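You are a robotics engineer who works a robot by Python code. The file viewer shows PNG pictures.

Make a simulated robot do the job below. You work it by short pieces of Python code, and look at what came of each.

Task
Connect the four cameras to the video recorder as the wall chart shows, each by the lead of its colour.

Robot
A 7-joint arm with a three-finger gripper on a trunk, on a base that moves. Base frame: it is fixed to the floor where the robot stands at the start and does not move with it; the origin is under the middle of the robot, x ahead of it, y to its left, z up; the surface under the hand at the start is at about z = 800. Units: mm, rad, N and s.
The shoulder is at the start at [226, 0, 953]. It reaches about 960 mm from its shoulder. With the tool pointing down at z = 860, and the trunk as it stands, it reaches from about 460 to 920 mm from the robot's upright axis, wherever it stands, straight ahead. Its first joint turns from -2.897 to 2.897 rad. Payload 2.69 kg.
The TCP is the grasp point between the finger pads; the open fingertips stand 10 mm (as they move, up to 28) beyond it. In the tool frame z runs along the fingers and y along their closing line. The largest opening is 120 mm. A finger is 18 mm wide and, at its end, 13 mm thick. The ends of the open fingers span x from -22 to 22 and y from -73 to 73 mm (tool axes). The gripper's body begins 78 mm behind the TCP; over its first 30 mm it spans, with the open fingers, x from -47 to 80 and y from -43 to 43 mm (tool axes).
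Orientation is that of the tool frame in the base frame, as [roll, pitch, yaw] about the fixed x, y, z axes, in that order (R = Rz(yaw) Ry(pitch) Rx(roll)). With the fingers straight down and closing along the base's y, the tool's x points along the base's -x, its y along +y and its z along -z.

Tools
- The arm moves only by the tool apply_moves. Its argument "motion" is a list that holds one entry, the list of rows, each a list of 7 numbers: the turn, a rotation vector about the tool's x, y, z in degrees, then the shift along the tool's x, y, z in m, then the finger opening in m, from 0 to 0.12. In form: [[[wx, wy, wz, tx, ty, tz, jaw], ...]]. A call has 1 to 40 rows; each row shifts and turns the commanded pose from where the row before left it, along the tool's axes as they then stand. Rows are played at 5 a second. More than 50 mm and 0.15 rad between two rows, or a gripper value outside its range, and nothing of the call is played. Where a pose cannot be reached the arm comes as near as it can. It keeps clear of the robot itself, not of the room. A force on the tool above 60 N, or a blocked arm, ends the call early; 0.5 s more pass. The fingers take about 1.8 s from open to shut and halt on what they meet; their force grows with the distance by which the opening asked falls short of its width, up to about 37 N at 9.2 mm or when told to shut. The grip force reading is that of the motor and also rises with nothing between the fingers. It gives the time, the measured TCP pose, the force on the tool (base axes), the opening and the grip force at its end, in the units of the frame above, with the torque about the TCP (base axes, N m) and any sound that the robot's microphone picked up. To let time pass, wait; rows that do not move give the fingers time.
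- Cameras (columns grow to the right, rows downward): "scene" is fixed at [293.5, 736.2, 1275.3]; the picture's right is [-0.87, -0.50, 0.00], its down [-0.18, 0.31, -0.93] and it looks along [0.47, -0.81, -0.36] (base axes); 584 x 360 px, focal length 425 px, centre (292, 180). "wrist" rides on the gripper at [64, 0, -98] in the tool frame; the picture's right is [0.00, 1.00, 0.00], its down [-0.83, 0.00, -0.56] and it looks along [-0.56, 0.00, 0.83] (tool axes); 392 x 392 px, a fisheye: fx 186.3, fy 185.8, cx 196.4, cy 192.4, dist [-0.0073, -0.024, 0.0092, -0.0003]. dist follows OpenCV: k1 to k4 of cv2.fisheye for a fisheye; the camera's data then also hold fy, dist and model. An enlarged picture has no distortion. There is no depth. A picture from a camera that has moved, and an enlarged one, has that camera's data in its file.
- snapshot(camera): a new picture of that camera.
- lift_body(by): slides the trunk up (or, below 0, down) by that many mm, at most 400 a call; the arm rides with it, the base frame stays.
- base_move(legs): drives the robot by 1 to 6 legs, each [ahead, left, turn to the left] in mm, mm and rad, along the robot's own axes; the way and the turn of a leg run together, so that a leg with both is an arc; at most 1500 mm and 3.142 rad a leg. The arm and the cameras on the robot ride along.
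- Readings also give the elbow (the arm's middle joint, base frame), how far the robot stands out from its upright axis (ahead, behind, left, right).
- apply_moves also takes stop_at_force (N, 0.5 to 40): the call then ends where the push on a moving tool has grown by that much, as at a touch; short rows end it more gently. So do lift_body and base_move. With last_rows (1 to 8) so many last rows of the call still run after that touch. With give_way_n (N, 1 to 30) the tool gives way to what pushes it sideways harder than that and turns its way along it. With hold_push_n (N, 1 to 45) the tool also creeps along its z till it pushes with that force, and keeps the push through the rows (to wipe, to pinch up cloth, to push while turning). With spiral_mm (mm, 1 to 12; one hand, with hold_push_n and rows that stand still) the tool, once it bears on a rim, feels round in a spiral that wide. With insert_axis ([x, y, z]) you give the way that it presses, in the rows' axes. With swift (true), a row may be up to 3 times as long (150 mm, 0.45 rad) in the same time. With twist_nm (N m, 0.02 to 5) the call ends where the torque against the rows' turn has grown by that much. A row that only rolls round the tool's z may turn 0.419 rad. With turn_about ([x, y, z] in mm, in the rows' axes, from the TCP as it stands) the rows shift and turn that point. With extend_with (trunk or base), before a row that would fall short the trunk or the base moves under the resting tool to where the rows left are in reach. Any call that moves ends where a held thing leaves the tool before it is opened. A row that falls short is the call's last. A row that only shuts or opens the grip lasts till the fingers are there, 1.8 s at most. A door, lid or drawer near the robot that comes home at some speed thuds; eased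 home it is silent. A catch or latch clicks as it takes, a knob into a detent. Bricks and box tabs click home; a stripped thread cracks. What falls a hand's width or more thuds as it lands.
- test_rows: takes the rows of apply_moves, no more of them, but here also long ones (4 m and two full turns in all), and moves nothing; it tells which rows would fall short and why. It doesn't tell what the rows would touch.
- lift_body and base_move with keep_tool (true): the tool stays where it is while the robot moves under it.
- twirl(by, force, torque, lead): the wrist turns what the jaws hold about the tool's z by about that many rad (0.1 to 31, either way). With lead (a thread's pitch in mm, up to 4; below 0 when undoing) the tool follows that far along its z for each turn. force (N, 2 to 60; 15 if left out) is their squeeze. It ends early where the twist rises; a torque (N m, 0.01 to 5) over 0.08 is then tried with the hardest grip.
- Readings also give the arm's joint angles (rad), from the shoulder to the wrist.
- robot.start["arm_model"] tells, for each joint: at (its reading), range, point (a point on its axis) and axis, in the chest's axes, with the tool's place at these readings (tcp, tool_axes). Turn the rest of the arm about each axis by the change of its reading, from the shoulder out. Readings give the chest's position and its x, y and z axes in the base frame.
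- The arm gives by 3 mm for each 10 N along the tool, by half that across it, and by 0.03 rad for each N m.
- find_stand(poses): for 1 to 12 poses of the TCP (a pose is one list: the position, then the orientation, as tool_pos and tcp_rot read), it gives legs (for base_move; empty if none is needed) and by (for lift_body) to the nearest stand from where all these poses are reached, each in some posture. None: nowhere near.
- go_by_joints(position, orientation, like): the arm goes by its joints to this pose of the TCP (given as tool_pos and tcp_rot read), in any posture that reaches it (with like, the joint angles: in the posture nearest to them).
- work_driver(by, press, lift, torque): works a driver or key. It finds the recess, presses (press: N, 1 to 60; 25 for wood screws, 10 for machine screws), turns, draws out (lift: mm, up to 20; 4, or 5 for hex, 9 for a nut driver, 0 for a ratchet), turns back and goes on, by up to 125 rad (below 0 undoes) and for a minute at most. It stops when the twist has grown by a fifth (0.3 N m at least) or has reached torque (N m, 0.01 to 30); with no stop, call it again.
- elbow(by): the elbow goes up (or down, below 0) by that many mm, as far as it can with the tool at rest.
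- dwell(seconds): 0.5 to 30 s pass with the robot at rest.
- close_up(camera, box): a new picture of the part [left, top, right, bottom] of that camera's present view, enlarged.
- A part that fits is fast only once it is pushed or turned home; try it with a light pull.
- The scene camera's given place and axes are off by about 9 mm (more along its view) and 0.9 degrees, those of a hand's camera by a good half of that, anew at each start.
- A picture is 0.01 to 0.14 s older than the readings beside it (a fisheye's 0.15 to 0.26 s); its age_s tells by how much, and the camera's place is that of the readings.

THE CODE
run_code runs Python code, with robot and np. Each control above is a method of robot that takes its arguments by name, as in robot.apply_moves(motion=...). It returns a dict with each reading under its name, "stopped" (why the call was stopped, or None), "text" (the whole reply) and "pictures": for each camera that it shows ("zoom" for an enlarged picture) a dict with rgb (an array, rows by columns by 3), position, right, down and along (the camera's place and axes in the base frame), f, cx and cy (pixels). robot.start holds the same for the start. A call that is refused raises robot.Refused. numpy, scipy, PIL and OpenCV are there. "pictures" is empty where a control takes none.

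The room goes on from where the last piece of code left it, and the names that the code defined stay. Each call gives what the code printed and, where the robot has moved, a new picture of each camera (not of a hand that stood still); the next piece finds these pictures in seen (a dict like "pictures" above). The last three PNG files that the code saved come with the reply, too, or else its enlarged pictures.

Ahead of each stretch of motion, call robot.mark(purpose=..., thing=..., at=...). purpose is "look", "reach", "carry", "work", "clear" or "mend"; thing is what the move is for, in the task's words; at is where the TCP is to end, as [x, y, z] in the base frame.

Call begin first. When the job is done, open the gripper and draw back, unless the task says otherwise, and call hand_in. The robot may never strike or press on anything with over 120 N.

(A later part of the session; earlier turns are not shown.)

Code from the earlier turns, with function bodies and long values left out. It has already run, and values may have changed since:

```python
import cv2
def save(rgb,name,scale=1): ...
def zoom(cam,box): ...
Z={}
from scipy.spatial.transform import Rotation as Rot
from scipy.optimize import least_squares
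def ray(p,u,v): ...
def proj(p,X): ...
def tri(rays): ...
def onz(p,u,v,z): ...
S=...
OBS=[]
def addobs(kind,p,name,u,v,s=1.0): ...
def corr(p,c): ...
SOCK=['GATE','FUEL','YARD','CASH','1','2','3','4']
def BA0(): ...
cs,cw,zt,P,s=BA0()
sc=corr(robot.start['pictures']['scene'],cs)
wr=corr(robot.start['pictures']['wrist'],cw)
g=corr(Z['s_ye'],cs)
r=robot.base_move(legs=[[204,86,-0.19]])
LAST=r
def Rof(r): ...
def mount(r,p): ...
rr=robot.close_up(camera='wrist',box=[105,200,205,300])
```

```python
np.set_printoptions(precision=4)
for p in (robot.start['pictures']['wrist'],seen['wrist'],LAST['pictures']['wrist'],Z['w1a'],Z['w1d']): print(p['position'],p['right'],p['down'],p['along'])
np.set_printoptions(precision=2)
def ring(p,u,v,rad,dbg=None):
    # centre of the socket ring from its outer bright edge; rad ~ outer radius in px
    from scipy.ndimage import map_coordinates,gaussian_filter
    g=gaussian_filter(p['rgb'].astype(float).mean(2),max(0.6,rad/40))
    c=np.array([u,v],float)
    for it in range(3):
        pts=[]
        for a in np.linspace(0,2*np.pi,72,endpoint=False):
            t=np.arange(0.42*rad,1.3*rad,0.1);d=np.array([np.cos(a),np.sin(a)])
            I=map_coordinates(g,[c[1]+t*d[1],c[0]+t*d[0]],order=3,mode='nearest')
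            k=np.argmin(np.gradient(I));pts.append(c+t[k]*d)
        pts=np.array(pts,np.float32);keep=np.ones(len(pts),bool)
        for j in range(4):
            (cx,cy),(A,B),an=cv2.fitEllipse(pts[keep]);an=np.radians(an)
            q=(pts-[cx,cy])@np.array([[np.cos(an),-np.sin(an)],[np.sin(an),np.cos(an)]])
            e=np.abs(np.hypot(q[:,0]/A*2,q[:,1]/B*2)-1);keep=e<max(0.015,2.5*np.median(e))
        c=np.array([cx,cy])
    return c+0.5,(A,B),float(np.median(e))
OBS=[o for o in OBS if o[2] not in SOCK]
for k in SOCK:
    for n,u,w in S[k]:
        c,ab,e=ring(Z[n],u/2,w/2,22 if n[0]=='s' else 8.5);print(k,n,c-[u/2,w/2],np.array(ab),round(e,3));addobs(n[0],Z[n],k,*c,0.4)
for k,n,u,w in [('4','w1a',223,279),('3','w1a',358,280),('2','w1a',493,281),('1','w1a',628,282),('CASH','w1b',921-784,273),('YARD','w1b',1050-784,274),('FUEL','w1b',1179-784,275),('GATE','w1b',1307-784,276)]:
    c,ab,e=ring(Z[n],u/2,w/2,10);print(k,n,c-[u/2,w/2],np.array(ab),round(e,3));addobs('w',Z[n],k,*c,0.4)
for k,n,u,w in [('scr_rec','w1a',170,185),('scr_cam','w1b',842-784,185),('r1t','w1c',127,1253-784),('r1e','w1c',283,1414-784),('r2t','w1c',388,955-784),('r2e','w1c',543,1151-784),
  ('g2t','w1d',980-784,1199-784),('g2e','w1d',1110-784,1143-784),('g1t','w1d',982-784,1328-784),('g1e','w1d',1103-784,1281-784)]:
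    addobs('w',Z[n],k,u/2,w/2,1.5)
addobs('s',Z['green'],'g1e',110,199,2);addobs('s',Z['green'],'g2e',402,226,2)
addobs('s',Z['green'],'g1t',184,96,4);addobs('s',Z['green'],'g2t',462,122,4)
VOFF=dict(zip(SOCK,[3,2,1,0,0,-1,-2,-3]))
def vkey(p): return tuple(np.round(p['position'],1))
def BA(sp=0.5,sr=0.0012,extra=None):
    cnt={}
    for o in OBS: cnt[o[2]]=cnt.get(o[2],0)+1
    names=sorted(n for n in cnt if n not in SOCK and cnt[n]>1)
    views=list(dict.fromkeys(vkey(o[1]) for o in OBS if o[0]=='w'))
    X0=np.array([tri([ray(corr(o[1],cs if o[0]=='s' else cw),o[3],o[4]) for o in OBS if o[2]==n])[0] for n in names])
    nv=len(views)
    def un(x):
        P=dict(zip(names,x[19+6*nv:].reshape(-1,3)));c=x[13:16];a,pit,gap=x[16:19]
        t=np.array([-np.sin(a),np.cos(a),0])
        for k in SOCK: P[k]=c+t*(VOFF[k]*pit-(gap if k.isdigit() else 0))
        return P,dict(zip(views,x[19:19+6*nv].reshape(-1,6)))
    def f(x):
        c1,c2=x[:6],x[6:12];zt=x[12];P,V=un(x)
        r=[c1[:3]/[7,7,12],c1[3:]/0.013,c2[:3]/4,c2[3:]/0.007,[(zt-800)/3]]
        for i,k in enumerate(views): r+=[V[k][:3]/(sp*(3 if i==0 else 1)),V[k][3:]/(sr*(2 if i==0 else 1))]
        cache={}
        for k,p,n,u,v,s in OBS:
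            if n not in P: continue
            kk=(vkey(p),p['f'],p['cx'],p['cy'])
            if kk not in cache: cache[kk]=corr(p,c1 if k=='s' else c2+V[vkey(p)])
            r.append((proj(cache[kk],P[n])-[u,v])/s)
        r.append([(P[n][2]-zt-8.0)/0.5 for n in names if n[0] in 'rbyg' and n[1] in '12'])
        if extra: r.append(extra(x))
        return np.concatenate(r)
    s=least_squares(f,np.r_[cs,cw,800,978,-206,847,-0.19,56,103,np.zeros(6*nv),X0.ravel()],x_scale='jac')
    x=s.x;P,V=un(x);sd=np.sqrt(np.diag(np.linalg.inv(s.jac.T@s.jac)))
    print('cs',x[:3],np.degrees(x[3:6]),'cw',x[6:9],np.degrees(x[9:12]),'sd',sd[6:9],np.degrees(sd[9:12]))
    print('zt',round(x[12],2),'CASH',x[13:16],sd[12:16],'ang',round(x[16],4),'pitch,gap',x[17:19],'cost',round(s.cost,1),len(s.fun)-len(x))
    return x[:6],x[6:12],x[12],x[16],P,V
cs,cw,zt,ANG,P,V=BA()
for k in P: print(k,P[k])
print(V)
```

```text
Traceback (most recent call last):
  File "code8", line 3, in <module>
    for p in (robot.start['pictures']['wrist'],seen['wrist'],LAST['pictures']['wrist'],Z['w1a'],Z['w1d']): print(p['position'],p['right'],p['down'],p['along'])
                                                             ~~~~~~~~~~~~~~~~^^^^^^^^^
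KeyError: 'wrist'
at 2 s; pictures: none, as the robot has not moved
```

```python
np.set_printoptions(precision=4)
for p in (robot.start['pictures']['wrist'],seen['wrist'],Z['w1a'],Z['w1d']): print(p['position'],p['right'],p['down'],p['along'])
np.set_printoptions(precision=2)
from scipy.ndimage import map_coordinates,gaussian_filter
def ring(p,u,v,rad,dbg=None):
    g=gaussian_filter(p['rgb'].astype(float).mean(2),max(0.6,rad/40))
    c=np.array([u,v],float)
    for it in range(3):
        pts=[]
        for a in np.linspace(0,2*np.pi,72,endpoint=False):
            t=np.arange(0.42*rad,1.3*rad,0.1);d=np.array([np.cos(a),np.sin(a)])
            I=map_coordinates(g,[c[1]+t*d[1],c[0]+t*d[0]],order=1,mode='nearest');I=gaussian_filter(I,5)
            k=np.argmin(np.gradient(I));pts.append(c+t[k]*d)
        pts=np.array(pts,np.float32);keep=np.ones(len(pts),bool)
        for j in range(4):
            (cx,cy),(A,B),an=cv2.fitEllipse(pts[keep]);an=np.radians(an)
            q=(pts-[cx,cy])@np.array([[np.cos(an),-np.sin(an)],[np.sin(an),np.cos(an)]])
            e=np.abs(np.hypot(q[:,0]/A*2,q[:,1]/B*2)-1);keep=e<max(0.015,2.5*np.median(e))
        c=np.array([cx,cy])
    return c+0.5,(A,B),float(np.median(e))
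OBS=[o for o in OBS if o[2] not in SOCK]
for k in SOCK:
    for n,u,w in S[k]:
        c,ab,e=ring(Z[n],u/2,w/2,22 if n[0]=='s' else 8.5);print(k,n,c-[u/2,w/2],np.array(ab),round(e,3));addobs(n[0],Z[n],k,*c,0.4)
for k,n,u,w in [('4','w1a',223,279),('3','w1a',358,280),('2','w1a',493,281),('1','w1a',628,282),('CASH','w1b',921-784,273),('YARD','w1b',1050-784,274),('FUEL','w1b',1179-784,275),('GATE','w1b',1307-784,276)]:
    c,ab,e=ring(Z[n],u/2,w/2,10);print(k,n,c-[u/2,w/2],np.array(ab),round(e,3));addobs('w',Z[n],k,*c,0.4)
for k,n,u,w in [('scr_rec','w1a',170,185),('scr_cam','w1b',842-784,185),('r1t','w1c',127,1253-784),('r1e','w1c',283,1414-784),('r2t','w1c',388,955-784),('r2e','w1c',543,1151-784),
  ('g2t','w1d',980-784,1199-784),('g2e','w1d',1110-784,1143-784),('g1t','w1d',982-784,1328-784),('g1e','w1d',1103-784,1281-784)]:
    addobs('w',Z[n],k,u/2,w/2,1.5)
addobs('s',Z['green'],'g1e',110,199,2);addobs('s',Z['green'],'g2e',402,226,2)
addobs('s',Z['green'],'g1t',184,96,4);addobs('s',Z['green'],'g2t',462,122,4)
VOFF=dict(zip(SOCK,[3,2,1,0,0,-1,-2,-3]))
def vkey(p): return tuple(np.round(p['position'],1).tolist())
def BA(sp=0.5,sr=0.0012,extra=None):
    cnt={}
    for o in OBS: cnt[o[2]]=cnt.get(o[2],0)+1
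    names=sorted(n for n in cnt if n not in SOCK and cnt[n]>1)
    views=list(dict.fromkeys(vkey(o[1]) for o in OBS if o[0]=='w'))
    X0=np.array([tri([ray(corr(o[1],cs if o[0]=='s' else cw),o[3],o[4]) for o in OBS if o[2]==n])[0] for n in names])
    nv=len(views)
    def un(x):
        P=dict(zip(names,x[19+6*nv:].reshape(-1,3)));c=x[13:16];a,pit,gap=x[16:19]
        t=np.array([-np.sin(a),np.cos(a),0])
        for k in SOCK: P[k]=c+t*(VOFF[k]*pit-(gap if k.isdigit() else 0))
        return P,dict(zip(views,x[19:19+6*nv].reshape(-1,6)))
    keys=[vkey(o[1]) for o in OBS]
    def f(x):
        c1,c2=x[:6],x[6:12];zt=x[12];P,V=un(x)
        r=[c1[:3]/[7,7,12],c1[3:]/0.013,c2[:3]/4,c2[3:]/0.007,[(zt-800)/3]]
        for i,k in enumerate(views): r+=[V[k][:3]/(sp*(3 if i==0 else 1)),V[k][3:]/(sr*(2 if i==0 else 1))]
        cache={}
        for (k,p,n,u,v,s),vk in zip(OBS,keys):
            if n not in P: continue
            kk=(vk,p['f'],p['cx'],p['cy'])
            if kk not in cache: cache[kk]=corr(p,c1 if k=='s' else c2+V[vk])
            r.append((proj(cache[kk],P[n])-[u,v])/s)
        r.append([(P[n][2]-zt-8.0)/0.5 for n in names if n[0] in 'rbyg' and n[1] in '12'])
        if extra: r.append(extra(x))
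        return np.concatenate(r)
    s=least_squares(f,np.r_[cs,cw,800,978,-206,847,-0.19,56,103,np.zeros(6*nv),X0.ravel()],x_scale='jac',max_nfev=12)
    x=s.x;P,V=un(x);sd=np.sqrt(np.diag(np.linalg.inv(s.jac.T@s.jac)))
    print('cs',x[:3],np.degrees(x[3:6]),'cw',x[6:9],np.degrees(x[9:12]),'sd',sd[6:9],np.degrees(sd[9:12]))
    print('zt',round(x[12],2),'CASH',x[13:16],sd[12:16],'ang',round(x[16],4),'pitch,gap',x[17:19],'cost',round(s.cost,1),len(s.fun)-len(x))
    return x[:6],x[6:12],x[12],x[16],P,V
cs,cw,zt,ANG,P,V=BA()
for k in P: print(k,P[k])
print(V)
```

```text
[ 423.8 -191.7 1169.7] [-0.0051  1.     -0.0021] [0.8316 0.0054 0.5554] [ 0.5554  0.0011 -0.8316]
[ 592.4 -201.6 1168.7] [ 0.1827  0.9832 -0.0003] [ 0.817  -0.1517  0.5564] [ 0.547  -0.1019 -0.8309]
[ 592.4 -201.6 1168.7] [ 0.1827  0.9832 -0.0003] [ 0.817  -0.1517  0.5564] [ 0.547  -0.1019 -0.8309]
[ 592.4 -201.6 1168.7] [ 0.1827  0.9832 -0.0003] [ 0.817  -0.1517  0.5564] [ 0.547  -0.1019 -0.8309]
GATE s_cam [0.24 0.36] [34.01 45.22] 0.004
GATE w_box2 [0.34 0.47] [11.22 16.3 ] 0.008
FUEL s_cam [-0.12 -0.16] [31.85 43.47] 0.004
FUEL w_box2 [-0.04  0.41] [12.   15.82] 0.008
YARD s_cam [-0.22  0.23] [29.77 41.85] 0.004
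YARD w_box2 [0.06 0.21] [12.72 15.4 ] 0.006
CASH s_cam [0.1 0.1] [27.84 40.43] 0.002
CASH w_box2 [0.14 0.4 ] [13.6 15. ] 0.006
1 s_rec [0.22 0.04] [28.87 43.41] 0.006
1 w_box [0.16 0.42] [13.47 14.62] 0.005
2 s_rec [0.11 0.05] [27.32 42.03] 0.006
2 w_box [0.2  0.43] [13.14 15.37] 0.003
3 s_rec [0.39 0.07] [25.94 40.93] 0.006
3 w_box [0.17 0.3 ] [12.83 16.25] 0.004
4 s_rec [0.52 0.03] [24.75 39.7 ] 0.006
4 w_box [0.01 0.33] [12.56 17.23] 0.004
4 w1a [-0.    0.38] [14.74 22.47] 0.005
3 w1a [0.2  0.41] [15.26 21.57] 0.006
2 w1a [0.34 0.39] [15.83 20.8 ] 0.005
1 w1a [0.24 0.41] [16.07 20.42] 0.005
CASH w1b [-0.01  0.54] [13.71 18.46] 0.005
YARD w1b [0.19 0.55] [13.17 19.13] 0.008
FUEL w1b [-0.02  0.53] [12.55 20.01] 0.007
GATE w1b [0.24 0.55] [11.89 20.96] 0.008
cs [-5.21 -0.51 -4.97] [ 0.68 -0.42 -0.07] cw [-0.54 -3.62  3.68] [-0.    0.18 -0.07] sd [3.45 3.2  2.98] [0.19 0.18 0.22]
zt 802.65 CASH [ 976.05 -203.73  847.92] [2.47 4.69 4.19 2.47] ang -0.194 pitch,gap [ 56.36 102.71] cost 5.9 83
b1e [923.41  -3.94 810.72]
b2e [921.32  62.67 810.53]
g1e [825.68 209.18 810.68]
g1t [841.7  164.23 810.63]
g2e [758.3  183.37 810.74]
g2t [773.94 139.26 810.7 ]
r1e [ 693.69 -189.93  810.52]
r1t [ 654.99 -217.49  810.8 ]
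r2e [ 651.12 -131.31  810.54]
r2t [ 612.12 -158.99  810.75]
scr0 [1004.32   -4.62  805.11]
scr_cam [ 960.06 -233.52  805.12]
scr_rec [ 906.45 -504.02  805.17]
topL [1019.24    4.81  910.76]
topR [ 968.92 -257.22  911.02]
y1e [1086.27   58.08  810.65]
y2e [1072.9   129.27  810.65]
GATE [1008.64  -37.83  847.92]
FUEL [997.78 -93.13 847.92]
YARD [ 986.91 -148.43  847.92]
CASH [ 976.05 -203.73  847.92]
1 [ 956.25 -304.51  847.92]
2 [ 945.39 -359.81  847.92]
3 [ 934.52 -415.11  847.92]
4 [ 923.66 -470.41  847.92]
{(423.8, -191.7, 1169.7): array([ 0.09, -0.88,  0.11,  0.  ,  0.  ,  0.  ]), (592.4, -201.6, 1168.7): array([-0.02,  0.04,  0.05, -0.  , -0.  , -0.  ])}
at 2 s; pictures: none, as the robot has not moved
```

```python
Z['fL']=zoom('wrist',[50,170,135,255])
Z['fR']=zoom('wrist',[265,150,345,230])
save(np.hstack([Z['fL']['rgb'],Z['fR']['rgb']]),'a.png',2)
Z['fL2']=zoom('wrist',[85,172,121,208])
Z['fR2']=zoom('wrist',[275,155,311,191])
Z['fR3']=zoom('wrist',[268,188,304,224])
Z['fB']=zoom('wrist',[100,200,292,392])
def gam(a,g=0.6): return (255*(a/255.)**g).astype(np.uint8)
save(np.vstack([np.hstack([Z['fL2']['rgb'],gam(Z['fR2']['rgb'])]),np.hstack([Z['fB']['rgb'],gam(Z['fR3']['rgb'])])]),'b.png',2)
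```

```text
at 2 s; pictures: a.png, b.png
```

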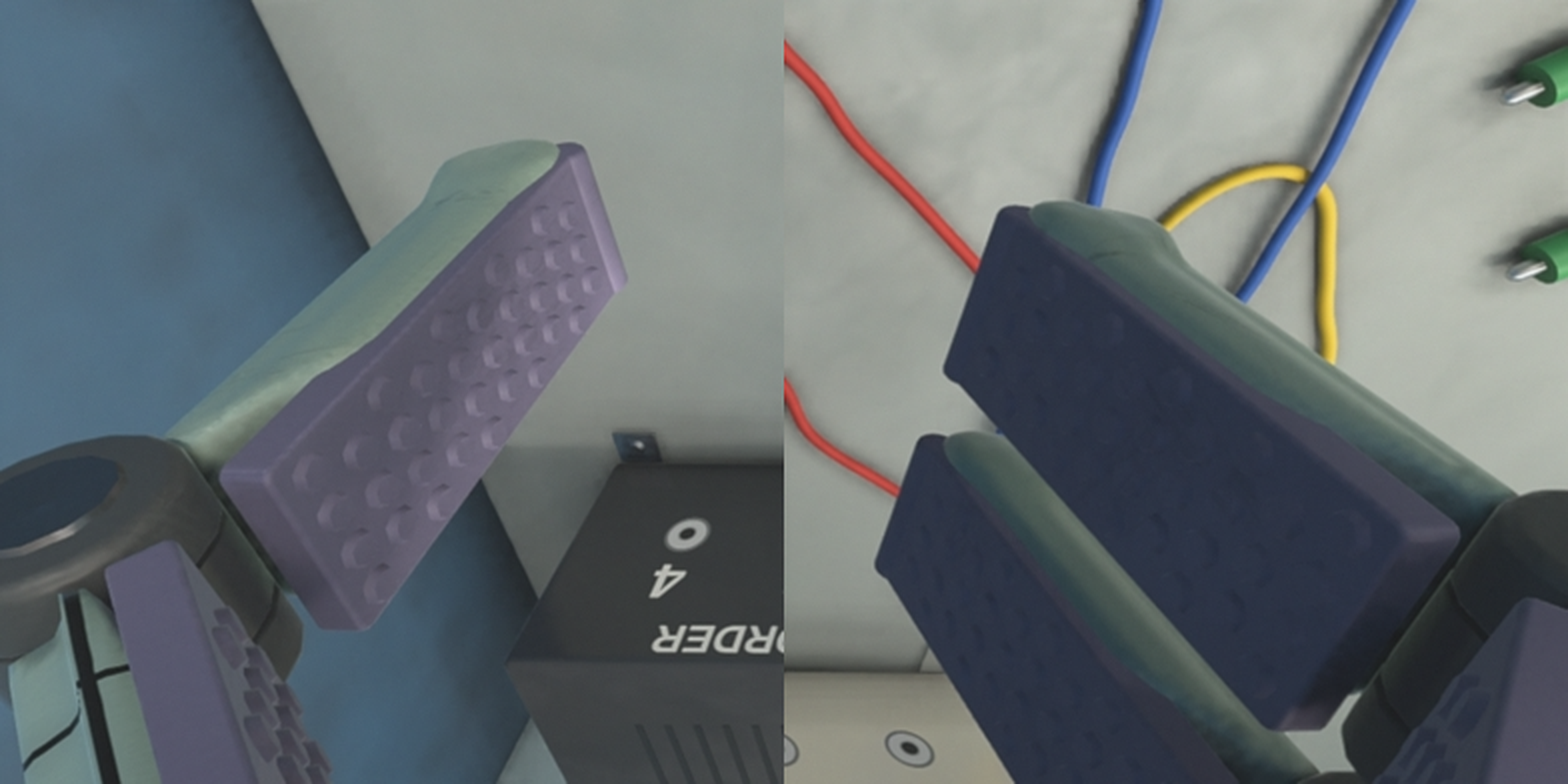

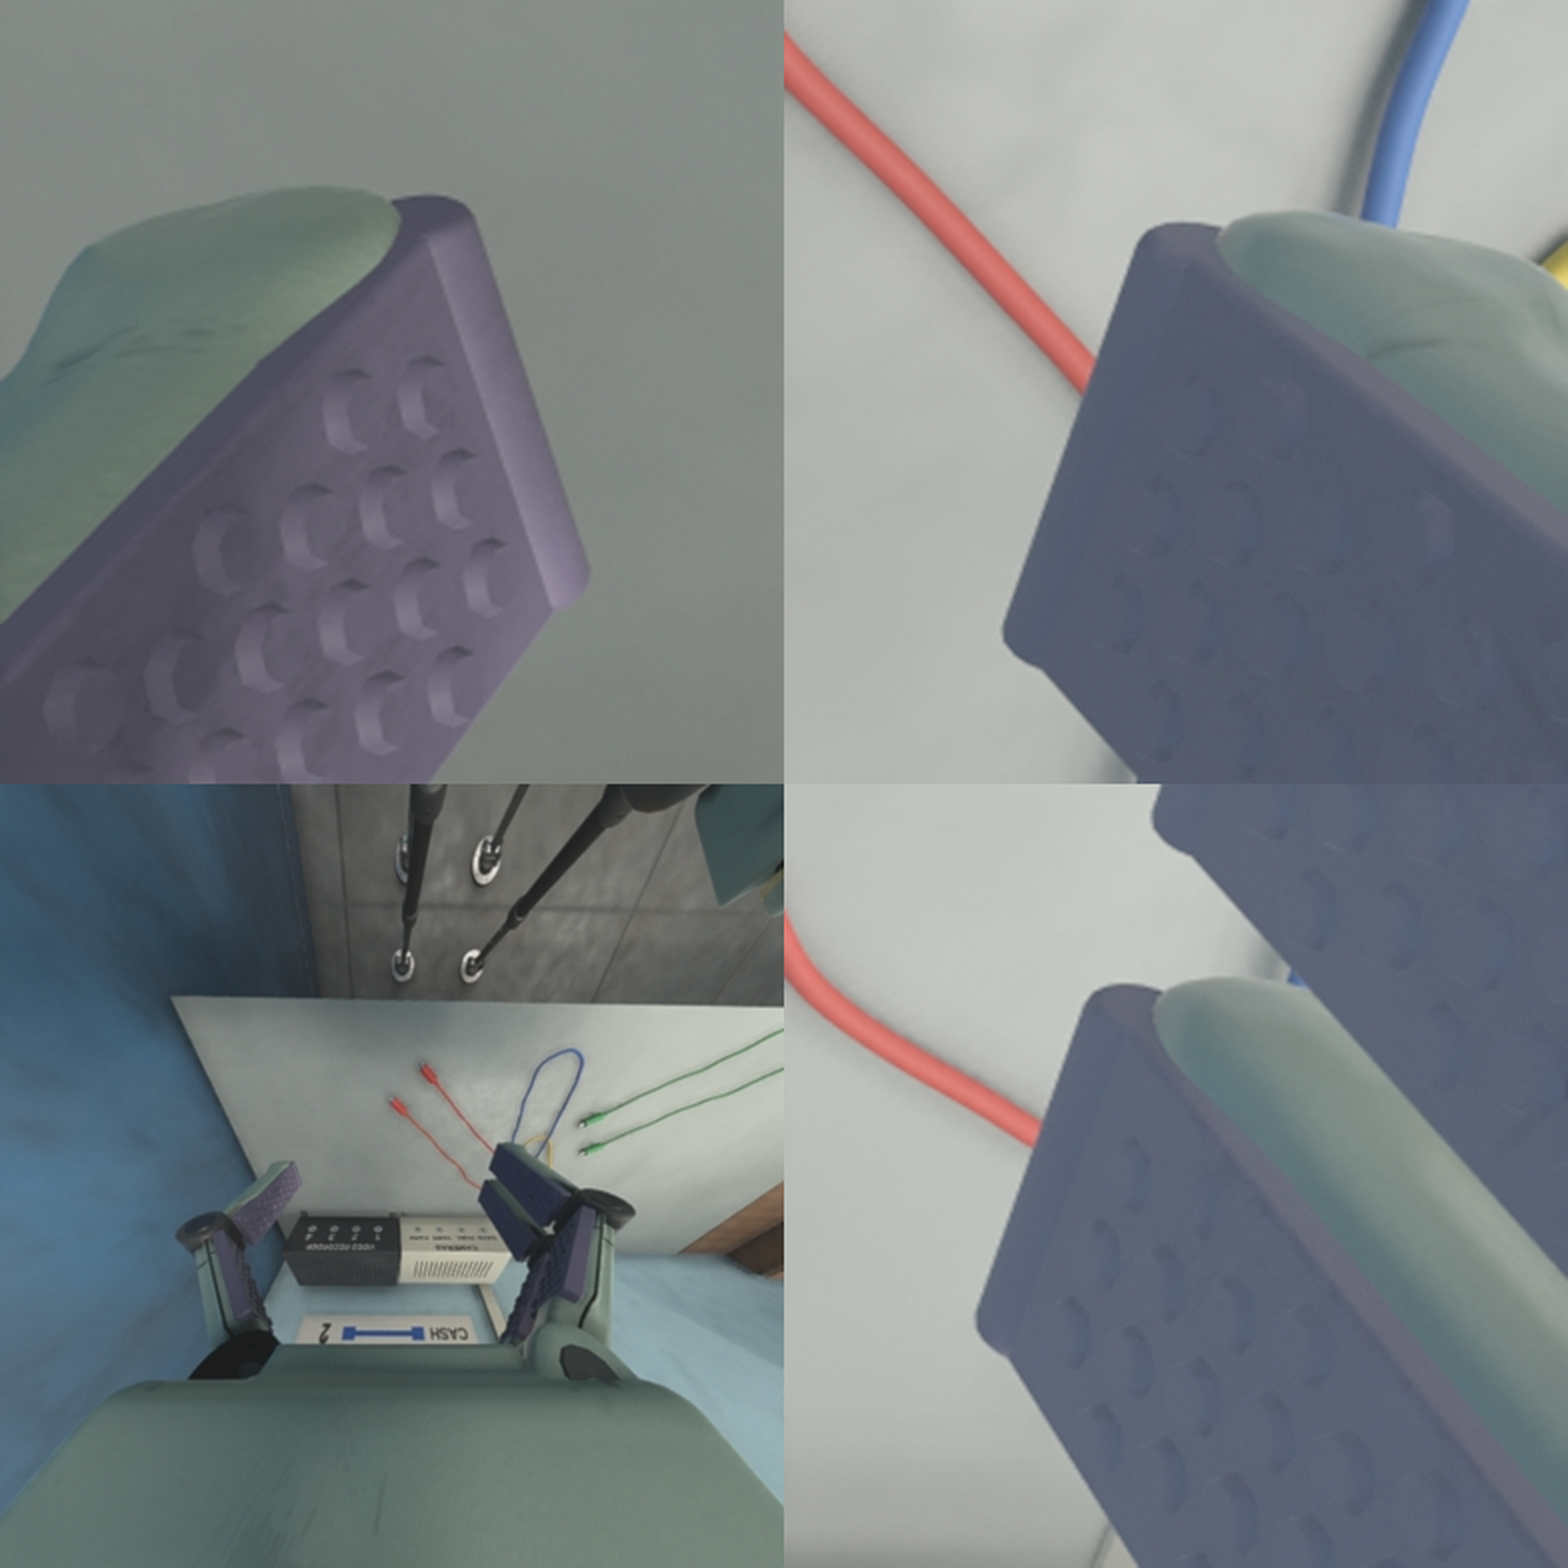

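```python
MP=np.array([64.4,-0.4,-98.4])
MR=np.array([[0.0047,1,0.0006],[-0.8302,0.0042,-0.5575],[-0.5575,0.0021,0.8302]]).T
U,_,Vt=np.linalg.svd(MR);MR=U@Vt
def intool(p,c=None):
    q=dict(p);q['position']=MP;q['right'],q['down'],q['along']=MR.T
    return corr(q,cw if c is None else c)
FP=[('fL2',470,208,-1,9),('fL2',590,575,-1,-9),('fR2',1143-784,238,1,22),('fR2',1003-784,632,1,4),('fR3',1088-784,998-784,1,-4),('fR3',976-784,1320-784,1,-22)]
for c in (np.zeros(6),np.r_[0,0,0,cw[3:]],cw):
    print('c',c)
    for n,u,v,sg,x in FP:
        o,d=ray(intool(Z[n],c),u/2,v/2);print(x,o+d*(sg*60.1-o[1])/d[1])
def f(x):
    r=[x[:3]/4,(x[3:6]-cw[3:])/0.004,[(x[6]-9)/1,(x[7]-8.5)/0.7,(x[8]-13)/0.7,(x[9]-60.1)/0.3]]
    for n,u,v,sg,xx in FP:
        X={9:x[7],22:x[8]+x[7],4:x[8]-x[7]}[abs(xx)]*np.sign(xx)
        r.append((proj(intool(Z[n],x[:6]),[X,sg*x[9],x[6]])-[u/2,v/2])/2)
    return np.concatenate(r)
s=least_squares(f,np.r_[np.zeros(6),9,9,13,60.1]);print(s.x[:3],np.degrees(s.x[3:6]),s.x[6:],s.fun)
print(intool(Z['fL2'],s.x[:6])['position'])
cwf=s.x[:6]
```

```text
c [0. 0. 0. 0. 0. 0.]
9 [  8.68 -60.1   -0.15]
-9 [ -8.75 -60.1   -0.34]
22 [21.63 60.1  -1.04]
4 [ 4.52 60.1  -0.93]
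-4 [-4.19 60.1  -0.88]
-22 [-21.53  60.1   -0.94]
c [ 0.  0.  0. -0.  0. -0.]
9 [  8.18 -60.1    0.52]
-9 [ -9.4  -60.1    0.41]
22 [22.01 60.1  -1.64]
4 [ 5.03 60.1  -1.6 ]
-4 [-3.6 60.1 -1.6]
-22 [-20.77  60.1   -1.73]
c [-0.54 -3.62  3.68 -0.    0.   -0.  ]
9 [  9.65 -60.1    4.69]
-9 [ -7.78 -60.1    4.58]
22 [22.57 60.1   4.3 ]
4 [ 5.44 60.1   4.34]
-4 [-3.27 60.1   4.35]
-22 [-20.59  60.1    4.22]
[-0.65 -4.86  7.38] [ 0.07  0.19 -0.12] [ 8.45  8.66 12.99 60.18] [-0.16 -1.22  1.84  0.32  0.04 -0.18 -0.55  0.23 -0.01  0.26  0.04  0.43  0.02 -0.38  0.12 -0.49 -0.08  0.54  0.06  0.22 -0.2  -0.38]
[ 64.32  -1.05 -89.56]
at 2 s; pictures: none, as the robot has not moved
```

```python
def fextra(x):
    r=[]
    for n,u,v,sg,xx in FP:
        X={9:8.66,22:21.66,4:4.34}[abs(xx)]*np.sign(xx)
        o,d=ray(intool(Z[n],x[6:12]),u/2,v/2);q=o+d*(sg*60.1-o[1])/d[1]
        r.append([q[0]-X,q[2]-8.3])
    r=np.array(r);m=r.mean(0)
    return np.r_[(r-m).ravel()/0.15,m/[0.4,1.0]]
cs,cw,zt,ANG,P,V=BA(extra=fextra)
for k,n,u,v in [('b1t','s_bl',549,246),('b2t','s_bl',228,440),('y1t','s_ye',528,239),('y2t','s_ye',158,468)]:
    P[k]=onz(corr(Z[n],cs),u/2,v/2,zt+8)
PL={}
for k in ['b1','b2','y1','y2','r1','r2','g1','g2']:
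    d=P[k+'t']-P[k+'e'];h=np.arctan2(d[1],d[0]);PL[k]=(P[k+'e']+39*np.array([np.cos(h),np.sin(h),0]),h);print(k,PL[k][0],round(np.degrees(h),1),round(np.linalg.norm(d),1))
TILT=np.radians(3)
def Rh(h,tilt=None):
    t=TILT if tilt is None else tilt
    return Rot.from_euler('z',h).as_matrix()@Rot.from_euler('y',-t).as_matrix()@np.diag([-1.,1,-1])
def hv(h): return np.array([np.cos(h),np.sin(h),0])
UP=np.array([0,0,1.])
GP=np.array([-23.0,0,19.5])   # plug's front face centre in the tool frame
def rows_of(poses,p0,R0):
    rows=[]
    for p,R,j in poses:
        rows.append([*np.degrees(Rot.from_matrix(R0.T@R).as_rotvec()),*(R0.T@(p-p0)/1000),j/1000]);p0,R0=p,R
    return [[float(a) for a in r] for r in rows]
def path(p0,R0,vias,p1,R1,jaw,step=40,dyaw=None,rw=(0.1,0.9),blend=40,rstep=0.135,nmin=2):
    pts=[np.array(p0,float)]+[np.array(v,float) for v in vias]+[np.array(p1,float)]
    C=[pts[0]]
    for a,b,c in zip(pts,pts[1:],pts[2:]):
        la,lc=np.linalg.norm(a-b),np.linalg.norm(c-b)
        A=b+(a-b)*min(blend/la,0.5);B=b+(c-b)*min(blend/lc,0.5)
        C+=[(1-t)**2*A+2*t*(1-t)*b+t*t*B for t in np.linspace(0,1,15)]
    C=np.array(C+[pts[-1]]);L=np.r_[0,np.cumsum(np.linalg.norm(np.diff(C,axis=0),axis=1)+1e-9)]
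    if dyaw is None:
        dyaw=np.arctan2(R1[1,0],R1[0,0])-np.arctan2(R0[1,0],R0[0,0]);dyaw=(dyaw+np.pi)%(2*np.pi)-np.pi
    rest=Rot.from_matrix((Rot.from_euler('z',dyaw).as_matrix()@R0).T@R1).as_rotvec()
    def prof(t,a=0.25):
        t=np.clip(t,0,1);v=1/(1-a)
        return np.where(t<a,v*t*t/2/a,np.where(t>1-a,1-v*(1-t)**2/2/a,v*(t-a/2)))
    n=nmin
    while True:
        t=np.arange(1,n+1)/n;s=prof(t);w=prof((t-rw[0])/(rw[1]-rw[0]),0.12)
        out=[(np.array([np.interp(si*L[-1],L,C[:,k]) for k in range(3)]),Rot.from_euler('z',dyaw*wi).as_matrix()@R0@Rot.from_rotvec(rest*wi).as_matrix(),jaw) for si,wi in zip(s,w)]
        rw_=np.array(rows_of(out,pts[0],R0))
        if np.linalg.norm(rw_[:,3:6],axis=1).max()*1000<=step and np.radians(np.linalg.norm(rw_[:,:3],axis=1)).max()<=rstep: return out
        n+=1
def campose(p):
    R=np.array([p['right'],p['down'],p['along']],float).T;U,_,Vt=np.linalg.svd(R);R=U@Vt@MR.T
    return np.array(p['position'])-R@MP,R
def meanpose(L): return np.mean([a for a,b in L],0),Rot.from_matrix([b for a,b in L]).mean().as_matrix()
CMD=meanpose([(np.array(LAST['tool_pos']),Rof(LAST)),campose(Z['w1a'])])
LOG=[]
def go(poses,show=True,**kw):
    global CMD,LAST
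    for i in range(0,len(poses),40):
        part=poses[i:i+40]
        r=robot.apply_moves(motion=[rows_of(part,*CMD)],**kw);LAST=r
        CMD=(part[-1][0].copy(),part[-1][1].copy());LOG.append((CMD,{k:v for k,v in r.items() if k!='pictures'}))
        if show:
            print('t',r['time_s'],'pos',r['tool_pos'],'err',np.array(r['tool_pos'])-CMD[0],np.degrees(Rot.from_matrix(Rof(r)@CMD[1].T).as_rotvec()),'F',r['wrist_force'],'T',r['wrist_torque'],'w',r['gripper_width'],r['finger_force'],'q',r['joint angles'],'elb',r['elbow'],'stop',r['stopped'])
            std=('time_s','tool_pos','tcp_rot','wrist_force:','wrist_torque','gripper_width','finger_force','joint angles','elbow','trunk travel','robot x','stands out','chest ')
            for l in r['text'].split('\n'):
                if not l.startswith(std): print('   >',l)
        if r['stopped']: break
    return r
def test(poses,frm=None): print(robot.test_rows(motion=[rows_of(poses,*(frm or CMD))])['text'])
def grasp_pose(F,h): R=Rh(h);return np.array(F)-R@GP,R
pg,Rg=grasp_pose(*PL['b1']);ph=pg+UP*40
W=path(*CMD,[ph+UP*70-hv(ANG)*25],ph,Rg,32,rw=(0,0.9));print(len(W),ph);test(W)
for k in ['y1','y2']: 
    a,b=grasp_pose(*PL[k]);test([(ph,Rg,32),(a,b,32)])
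for k in ['4','2']: 
    a,b=grasp_pose(P[k],ANG);test([(ph,Rg,32),(a,b,32)])
```

```text
cs [-4.43  1.2   1.03] [ 0.66 -0.44 -0.09] cw [-0.68 -4.57  7.03] [ 0.06  0.2  -0.1 ] sd [0.3  0.7  0.81] [0.16 0.12 0.05]
zt 800.83 CASH [ 974.9  -203.72  845.79] [2.07 2.75 0.98 1.96] ang -0.1935 pitch,gap [ 56.09 102.23] cost 7.6 97
b1 [961.22  -7.92 808.88] -4.6 47.4
b2 [958.9   56.41 808.69] -7.5 47.3
y1 [1123.07   61.37  808.79] 6.3 47.3
y2 [1109.7   132.64  808.8 ] 7.0 47.4
r1 [ 662.1  -212.77  808.69] -144.5 47.3
r2 [ 619.66 -154.37  808.72] -144.6 47.6
g1 [838.12 170.51 808.86] -70.4 47.5
g2 [771.02 144.78 808.93] -70.4 46.6
15 [937.3   -6.   867.15]
every row is in reach
every row is in reach
every row is in reach
every row is in reach
every row is in reach
at 2 s; pictures: scene, wrist
```

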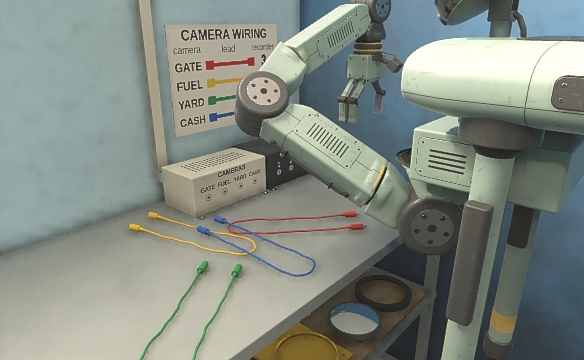

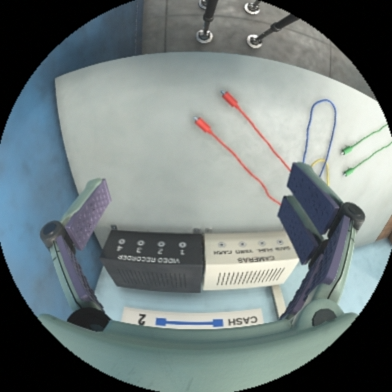

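```python
def mark(purpose,thing,at): robot.mark(purpose=purpose,thing=thing,at=[float(round(a,1)) for a in at])
mark('reach','blue lead, first plug',pg)
go(W)
```

```text
t 5.2 pos [938.5, -4.9, 867.6] err [1.2  1.1  0.45] [-0.04 -0.03 -0.09] F [0.8, 0.1, 0.0] T [-0.02, 0.02, -0.01] w 32.0 0.0 q [-1.04, 1.803, 1.379, 1.758, 1.344, 1.676, 2.281] elb [688.2, 264.7, 1044.9] stop None
   > joints allow a turn about the tool's z of: [0.698, -5.411]
at 5 s; pictures: scene, wrist
```

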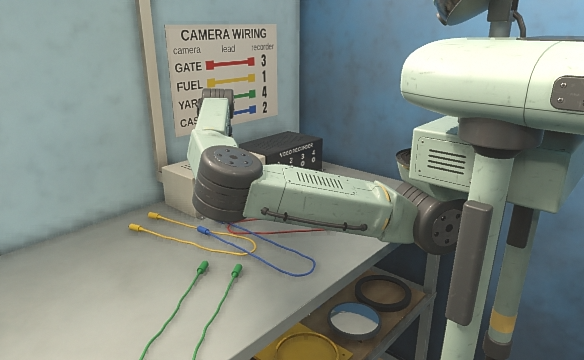

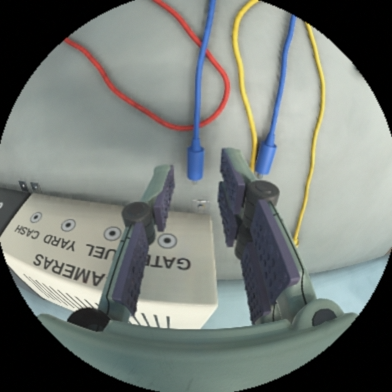

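```python
print(campose(seen['wrist'])[0]-CMD[0],np.degrees(Rot.from_matrix(campose(seen['wrist'])[1]@CMD[1].T).as_rotvec()),LAST['trunk travel left (down, up)'])
Z['w2a']=zoom('wrist',[160,128,232,200])
Z['w2b']=zoom('wrist',[235,125,300,190])
Z['w2c']=zoom('wrist',[100,190,215,275])
Z['w2d']=zoom('wrist',[20,180,85,245])
def quad(keys,name='a.png',g=0.8):
    ims=[gam(Z[k]['rgb'] if isinstance(k,str) else k,g) for k in keys]
    if len(ims)<=2: save(np.hstack(ims),name,2)
    else:
        while len(ims)<4: ims.append(np.zeros_like(ims[0]))
        save(np.vstack([np.hstack(ims[:2]),np.hstack(ims[2:])]),name,2)
quad(['w2a','w2b','w2c','w2d'])
```

```text
[ 0.47 -0.1   0.64] [ 0.02  0.18 -0.06] [-530.0, 83.0]
at 5 s; pictures: a.png
```

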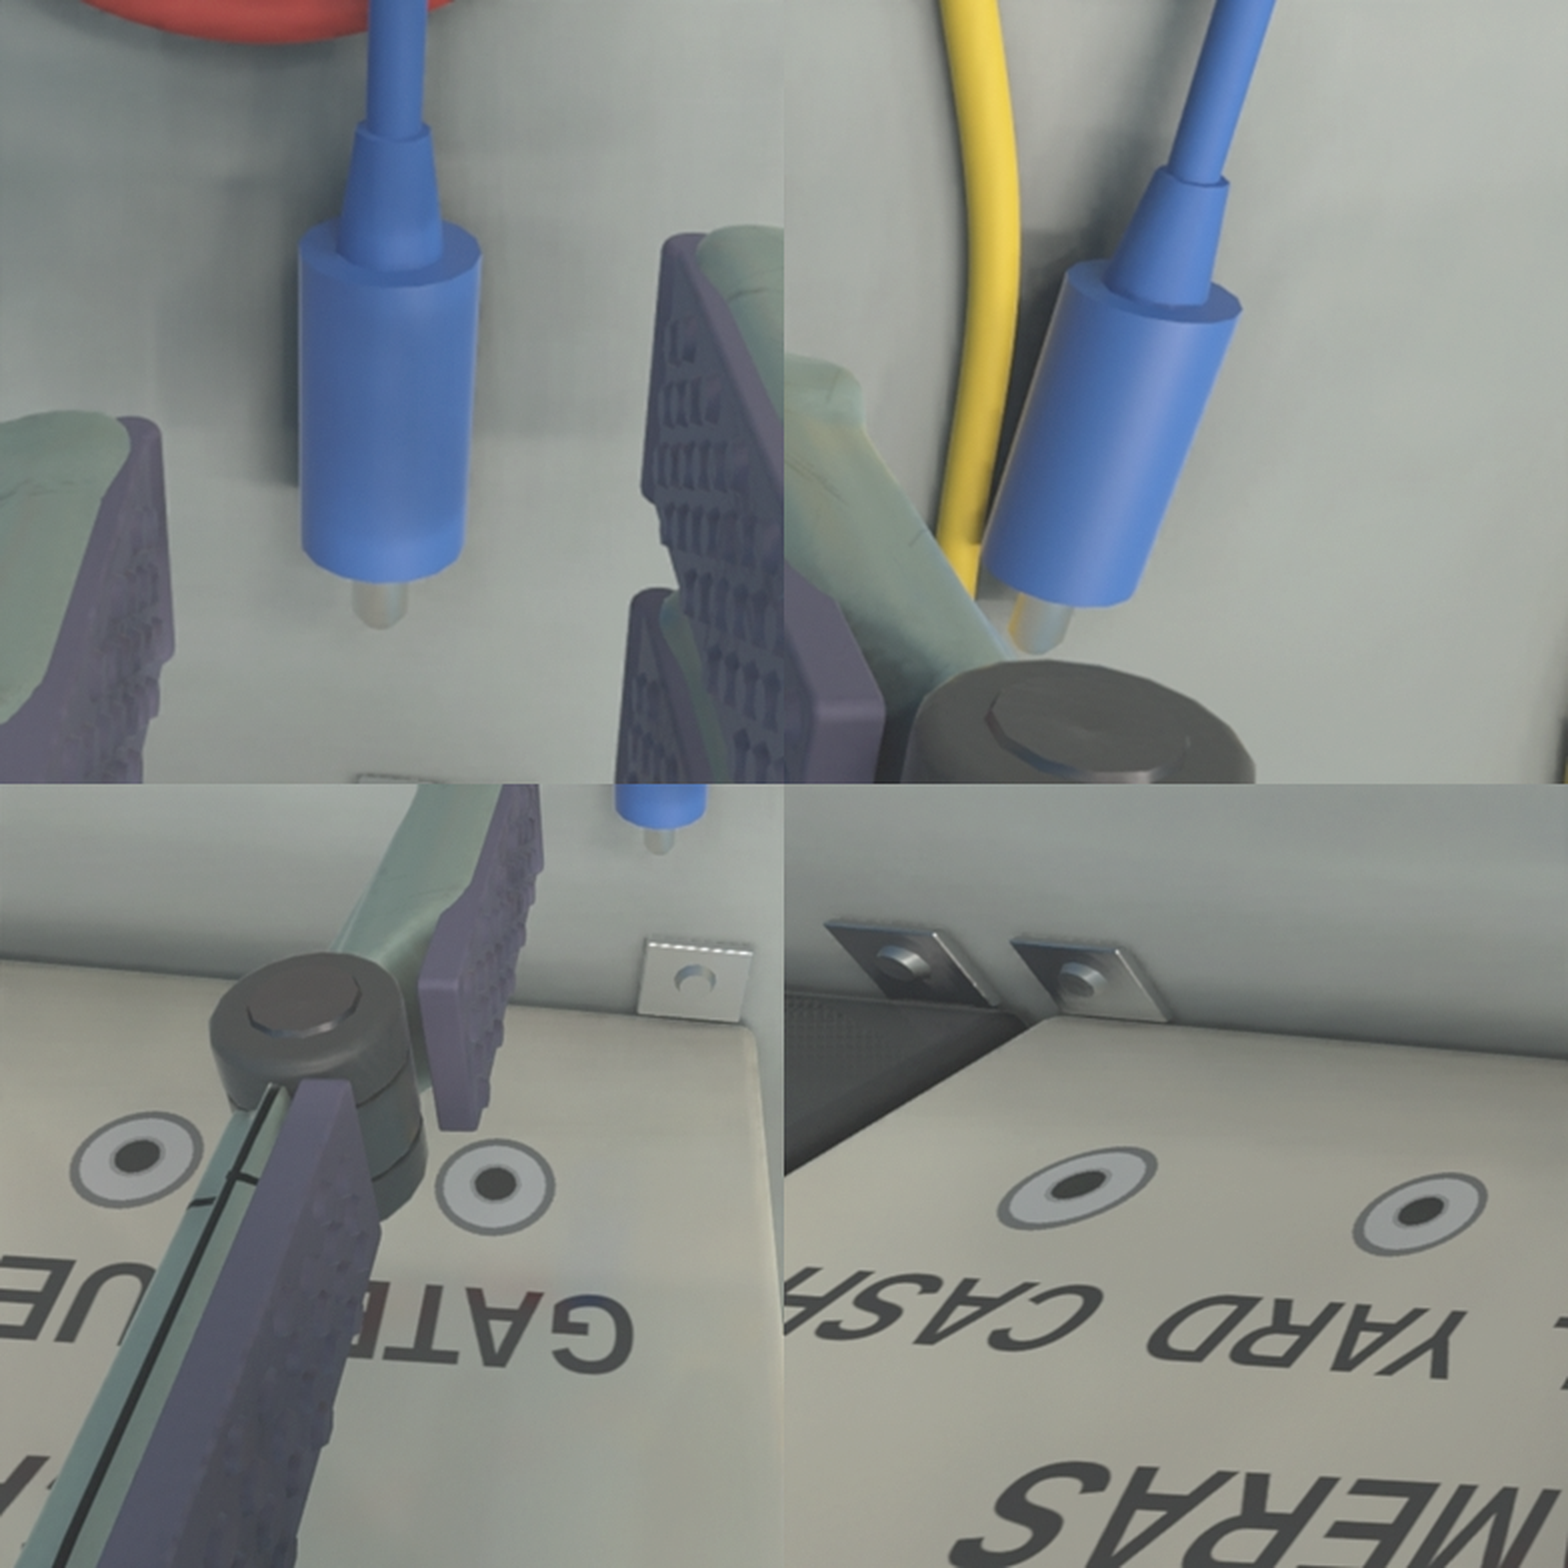

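```python
def atpose(p,pose):
    q=dict(p);q['position']=pose[0]+pose[1]@MP;q['right'],q['down'],q['along']=(pose[1]@MR).T;return q
def fused(p,wc=1): return meanpose([(np.array(LAST['tool_pos']),Rof(LAST)),campose(p)]+[CMD]*wc)
FU=fused(Z['w2a'])
for k in ['w2a','w2b','w2c','w2d']: Z[k]=atpose(Z[k],FU)
for k,n,u,w,rad in [('GATE','w2c',495,1186-784,26),('FUEL','w2c',136,1159-784,28),('YARD','w2d',1420-784,1214-784,27),('CASH','w2d',1078-784,1188-784,31)]:
    c,ab,e=ring(Z[n],u/2,w/2,rad);print(k,c-[u/2,w/2],proj(corr(Z[n],cw),P[k])-c,np.array(ab),round(e,3));addobs('w',Z[n],k,*c,0.5)
addobs('w',Z['w2a'],'b1e',394/2,130/2,1.5);addobs('w',Z['w2b'],'b2e',(1193-784)/2,177/2,1.5)
cs,cw,zt,ANG,P2,V=BA(sp=0.35,sr=0.0012,extra=fextra);P.update(P2);print(V)
def chroma(rgb,col):
    r,g,b=[rgb[...,i].astype(float) for i in range(3)];s=r+g+b+30
    return {'b':(b-r)/s/0.36,'r':(r-g)/s/0.38,'g':(g-r)/s/0.27,'y':((r+g)/2-b)/s/0.30}[col]
PR,PLEN=8.0,28.5
def circ(c,a,r):
    e1=np.cross(a,[0.1,0.2,1]);e1/=np.linalg.norm(e1);e2=np.cross(a,e1);t=np.linspace(0,2*np.pi,48,endpoint=False)[:,None]
    return c+r*(np.cos(t)*e1+np.sin(t)*e2)
def projN(p,X):
    d=X-p['position'];z=d@p['along'];return np.c_[p['cx']+p['f']*(d@p['right'])/z,p['cy']+p['f']*(d@p['down'])/z]
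from scipy.spatial import ConvexHull
def hulls(p,F,a,R=None,L=None):
    R=R or PR;L=L or PLEN
    return [ConvexHull(projN(p,np.vstack([circ(F-a*s0,a,r0),circ(F-a*s1,a,r1)]))) for s0,r0,s1,r1 in [(0,R,L,R),(L,4.55,L+10,3.0),(L+10,2.3,L+16,2.3)]]
def sdf(H,pts): return np.min([(pts@h.equations[:,:2].T+h.equations[:,2]).max(1) for h in H],0)
def edgepts(p,col,th=0.5):
    c=cv2.resize(cv2.GaussianBlur(chroma(p['rgb'],col),(0,0),0.7),None,fx=4,fy=4,interpolation=cv2.INTER_CUBIC)
    cn,_=cv2.findContours((c>th).astype(np.uint8),cv2.RETR_LIST,cv2.CHAIN_APPROX_NONE)
    return (np.vstack([k[::4,0] for k in cn if len(k)>150])+0.5)/4
def fitplug(p,col,model,x0,prior=None,th=0.5,gate=(25,8,3)):
    E=edgepts(p,col,th);x=np.array(x0,float)
    for g in gate:
        H=hulls(p,*model(x));pts=E[(np.abs(sdf(H[:2],E))<g)]
        s=least_squares(lambda d:np.r_[sdf(hulls(p,*model(x+d)),pts),prior(x+d) if prior else []],np.zeros(len(x)),loss='soft_l1',f_scale=g/6,diff_step=None,x_scale='jac');x=x+s.x
    im=cv2.resize(p['rgb'],None,fx=2,fy=2,interpolation=cv2.INTER_CUBIC).copy()
    for h in hulls(p,*model(x))[:2]: cv2.polylines(im,[np.round(h.points[h.vertices]*2-0.5).astype(np.int32)],True,(255,255,255),1)
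    for q in pts[::3]: cv2.circle(im,tuple(np.round(q*2-0.5).astype(int).tolist()),1,(255,0,255),-1)
    return x,float(np.median(np.abs(s.fun))),im
p=corr(Z['w2a'],cw)
x,e,im1=fitplug(p,'b',lambda x:(np.r_[x[:2],zt+x[3]],hv(x[2]),x[3],x[4]),[*PL['b1'][0][:2],PL['b1'][1],8,28.5]);print(x,np.degrees(x[2]),e);xb1=x
x,e,im2=fitplug(corr(Z['w2b'],cw),'b',lambda x:(np.r_[x[:2],zt+x[3]],hv(x[2]),x[3],x[4]),[*PL['b2'][0][:2],PL['b2'][1],8,28.5]);print(x,np.degrees(x[2]),e);xb2=x
save(np.hstack([im1,im2]),'a.png')
for u,v,sg in [(158,424,-1),(175,653,-1),(663,240,1),(641,492,1),(632,596,1)]:
    o,d=ray(intool(Z['w2a']),u/2,v/2);print(o+d*(sg*16-o[1])/d[1])
```

```text
GATE [-0.17  0.33] [0.69 4.27] [40.7  51.02] 0.003
FUEL [0.2  0.17] [-1.46  4.26] [38.13 58.52] 0.002
YARD [0.64 0.03] [-3.88  3.61] [29.98 60.  ] 0.003
CASH [-0.17 -0.02] [-5.36  3.58] [27.14 71.31] 0.004
cs [-5.24  2.88 -0.12] [ 0.68 -0.39 -0.09] cw [-0.49 -4.22  6.87] [ 0.16  0.13 -0.1 ] sd [0.2  0.65 0.79] [0.11 0.08 0.05]
zt 799.03 CASH [ 975.54 -204.56  843.97] [1.09 0.7  0.47 1.06] ang -0.1936 pitch,gap [ 56.25 102.57] cost 11.1 109
{(423.8, -191.7, 1169.7): array([-0.17, -0.79,  0.01,  0.  ,  0.  ,  0.  ]), (592.4, -201.6, 1168.7): array([-0.12, -0.03,  0.2 ,  0.  , -0.  ,  0.  ]), (868.7, -0.4, 962.5): array([ 0.15,  0.15, -0.21, -0.  ,  0.  , -0.  ])}
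[960.98  -8.89  -0.1    7.07  27.99] -5.624188495668354 0.3287599714920191
[959.2   55.89  -0.14   6.76  28.18] -8.033270401338681 0.7001123679614523
[  9.77 -16.    23.61]
[ -8.38 -16.    24.41]
[22.13 16.   24.41]
[ 4.63 16.   24.37]
[-3.43 16.   24.32]
at 5 s; pictures: a.png
```

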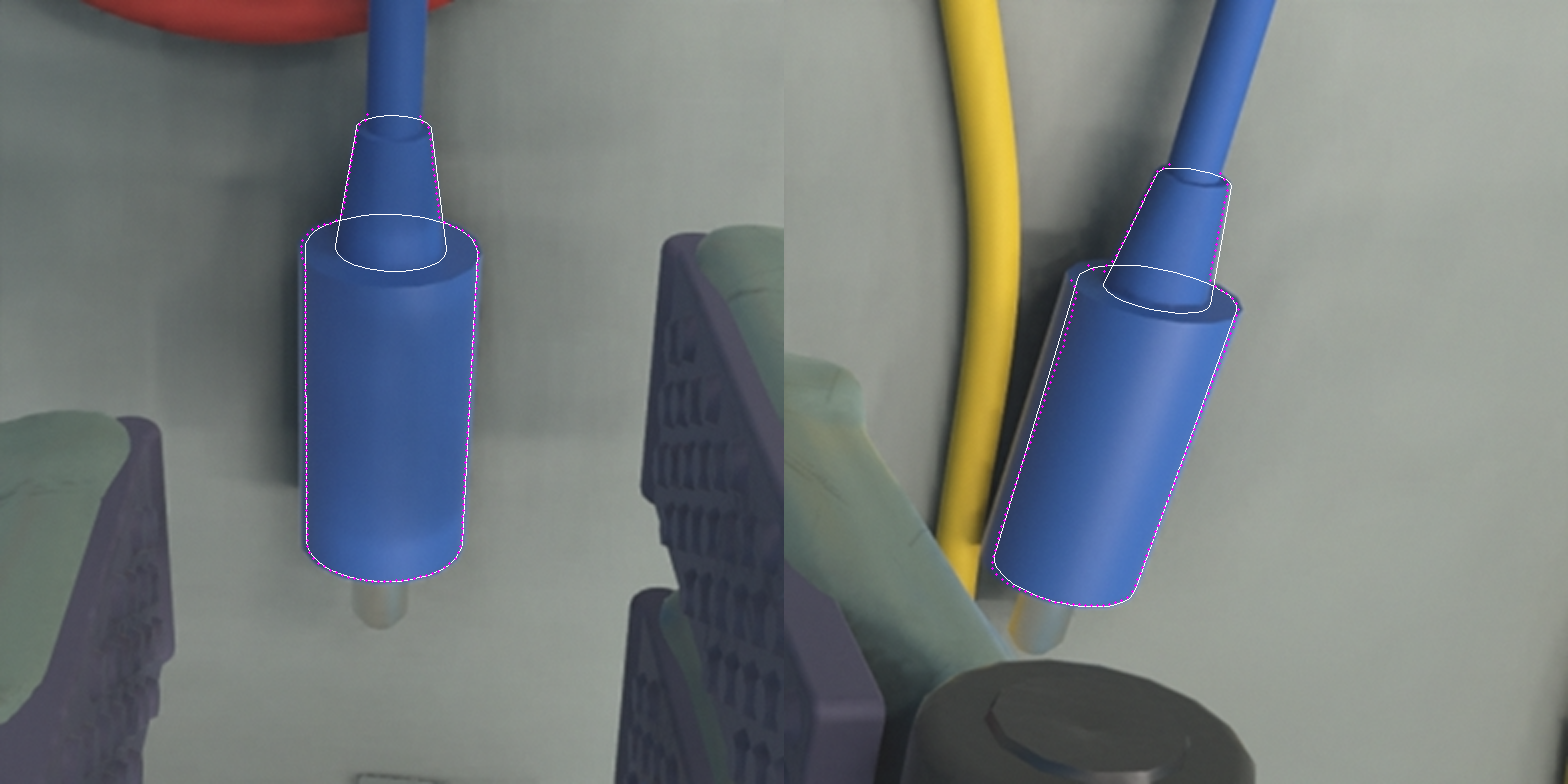

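```python
PR,PLEN=7.5,28.0
ZP=zt+8.0   # height of a lying plug's axis
def hulls(p,F,a,R=None,L=None):
    R=R or PR;L=L or PLEN
    return [ConvexHull(projN(p,np.vstack([circ(F-a*s0,a,r0),circ(F-a*s1,a,r1)]))) for s0,r0,s1,r1 in [(0,R,L,R),(L,4.35,L+10,2.85),(L+10,2.2,L+16,2.2)]]
def snap_edges(p,H,col,w=5):
    img=cv2.GaussianBlur(p['rgb'].astype(np.float32),(0,0),0.8);ch=chroma(img,col);out=[]
    for i,h in enumerate(H[:2]):
        Vv=h.points[h.vertices];Vv=np.vstack([Vv,Vv[:1]]);Ls=np.r_[0,np.cumsum(np.linalg.norm(np.diff(Vv,axis=0),axis=1))];cen=Vv.mean(0)
        for s_ in np.arange(0,Ls[-1],2.0):
            k=min(np.searchsorted(Ls,s_,'right')-1,len(Vv)-2);d=(Vv[k+1]-Vv[k])/(Ls[k+1]-Ls[k]);q=Vv[k]+d*(s_-Ls[k]);n=np.array([d[1],-d[0]]);n*=np.sign(n@(q-cen))
            if sdf([g for j,g in enumerate(H) if j!=i],q[None])[0]<3: continue
            t=np.arange(-w-1,w+1.01,0.25);xy=q+t[:,None]*n-0.5
            if xy.min()<1 or xy[:,0].max()>img.shape[1]-2 or xy[:,1].max()>img.shape[0]-2: continue
            I=np.array([gaussian_filter(map_coordinates(img[...,c],[xy[:,1],xy[:,0]],order=1),2) for c in range(3)]);c_=map_coordinates(ch,[xy[:,1],xy[:,0]],order=1)
            if c_[:8].max()<0.35 or c_[0]-c_[-1]<0.15: continue
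            g=np.linalg.norm(np.gradient(I,axis=1),axis=0);k=np.argmax(g[4:-4])+4;out.append(q+t[k]*n)
    return np.array(out)
def fitplug(p,col,model,x0,prior=None,th=0.45,gate=(25,8)):
    E=edgepts(p,col,th);x=np.array(x0,float)
    for g in list(gate)+[-5,-3]:
        H=hulls(p,*model(x));pts=E[(np.abs(sdf(H[:2],E))<g)] if g>0 else snap_edges(p,H,col,-g)
        s=least_squares(lambda d:np.r_[sdf(hulls(p,*model(x+d)),pts),prior(x+d) if prior else []],np.zeros(len(x)),loss='soft_l1',f_scale=abs(g)/6,x_scale='jac',max_nfev=15);x=x+s.x
    im=cv2.resize(gam(p['rgb'],0.8),None,fx=2,fy=2,interpolation=cv2.INTER_CUBIC).copy()
    for h in hulls(p,*model(x))[:2]: cv2.polylines(im,[np.round(h.points[h.vertices]*2-0.5).astype(np.int32)],True,(255,255,255),1)
    for q in pts[::2]: cv2.circle(im,tuple(np.round(q*2-0.5).astype(int).tolist()),1,(255,0,255),-1)
    return x,float(np.median(np.abs(s.fun))),im
for k,n in (('b1','w2a'),('b2','w2b')):
    x,e,im1=fitplug(corr(Z[n],cw),'b',lambda x:(np.r_[x[:2],ZP],hv(x[2]),x[3],x[4]),[*PL[k][0][:2],PL[k][1],7.5,28]);print(x,np.degrees(x[2]),e)
    PL[k]=(np.r_[x[:2],ZP],x[2])
GP=np.array([-23.0,0,21.3])
pg,Rg=grasp_pose(*PL['b1']);print(pg)
mark('reach','blue lead, first plug',pg)
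go(path(*CMD,[],pg,Rg,22,step=12,rw=(0,0.6)))
Z['w3a']=zoom('wrist',[150,135,250,235]);Z['w3b']=zoom('wrist',[60,215,180,335]);quad(['w3a','w3b'])
```

```text
[960.2   -9.06  -0.1    7.47  27.7 ] -5.923076049804 0.25407787451237596
[957.96  54.58  -0.16   7.46  27.85] -8.98676299529548 0.13977873142042085
[936.25  -6.58 827.1 ]
t 6.5 pos [938.1, -5.4, 828.9] err [1.85 1.18 1.8 ] [-0.12 -0.26  0.1 ] F [0.6, -0.2, 3.7] T [0.08, 0.06, 0.04] w 21.9 0.1 q [-1.049, 1.756, 1.433, 1.798, 1.401, 1.627, 2.286] elb [693.0, 269.3, 1023.4] stop None
   > joints allow a turn about the tool's z of: [0.698, -5.411]
at 7 s; pictures: scene, wrist, a.png
```

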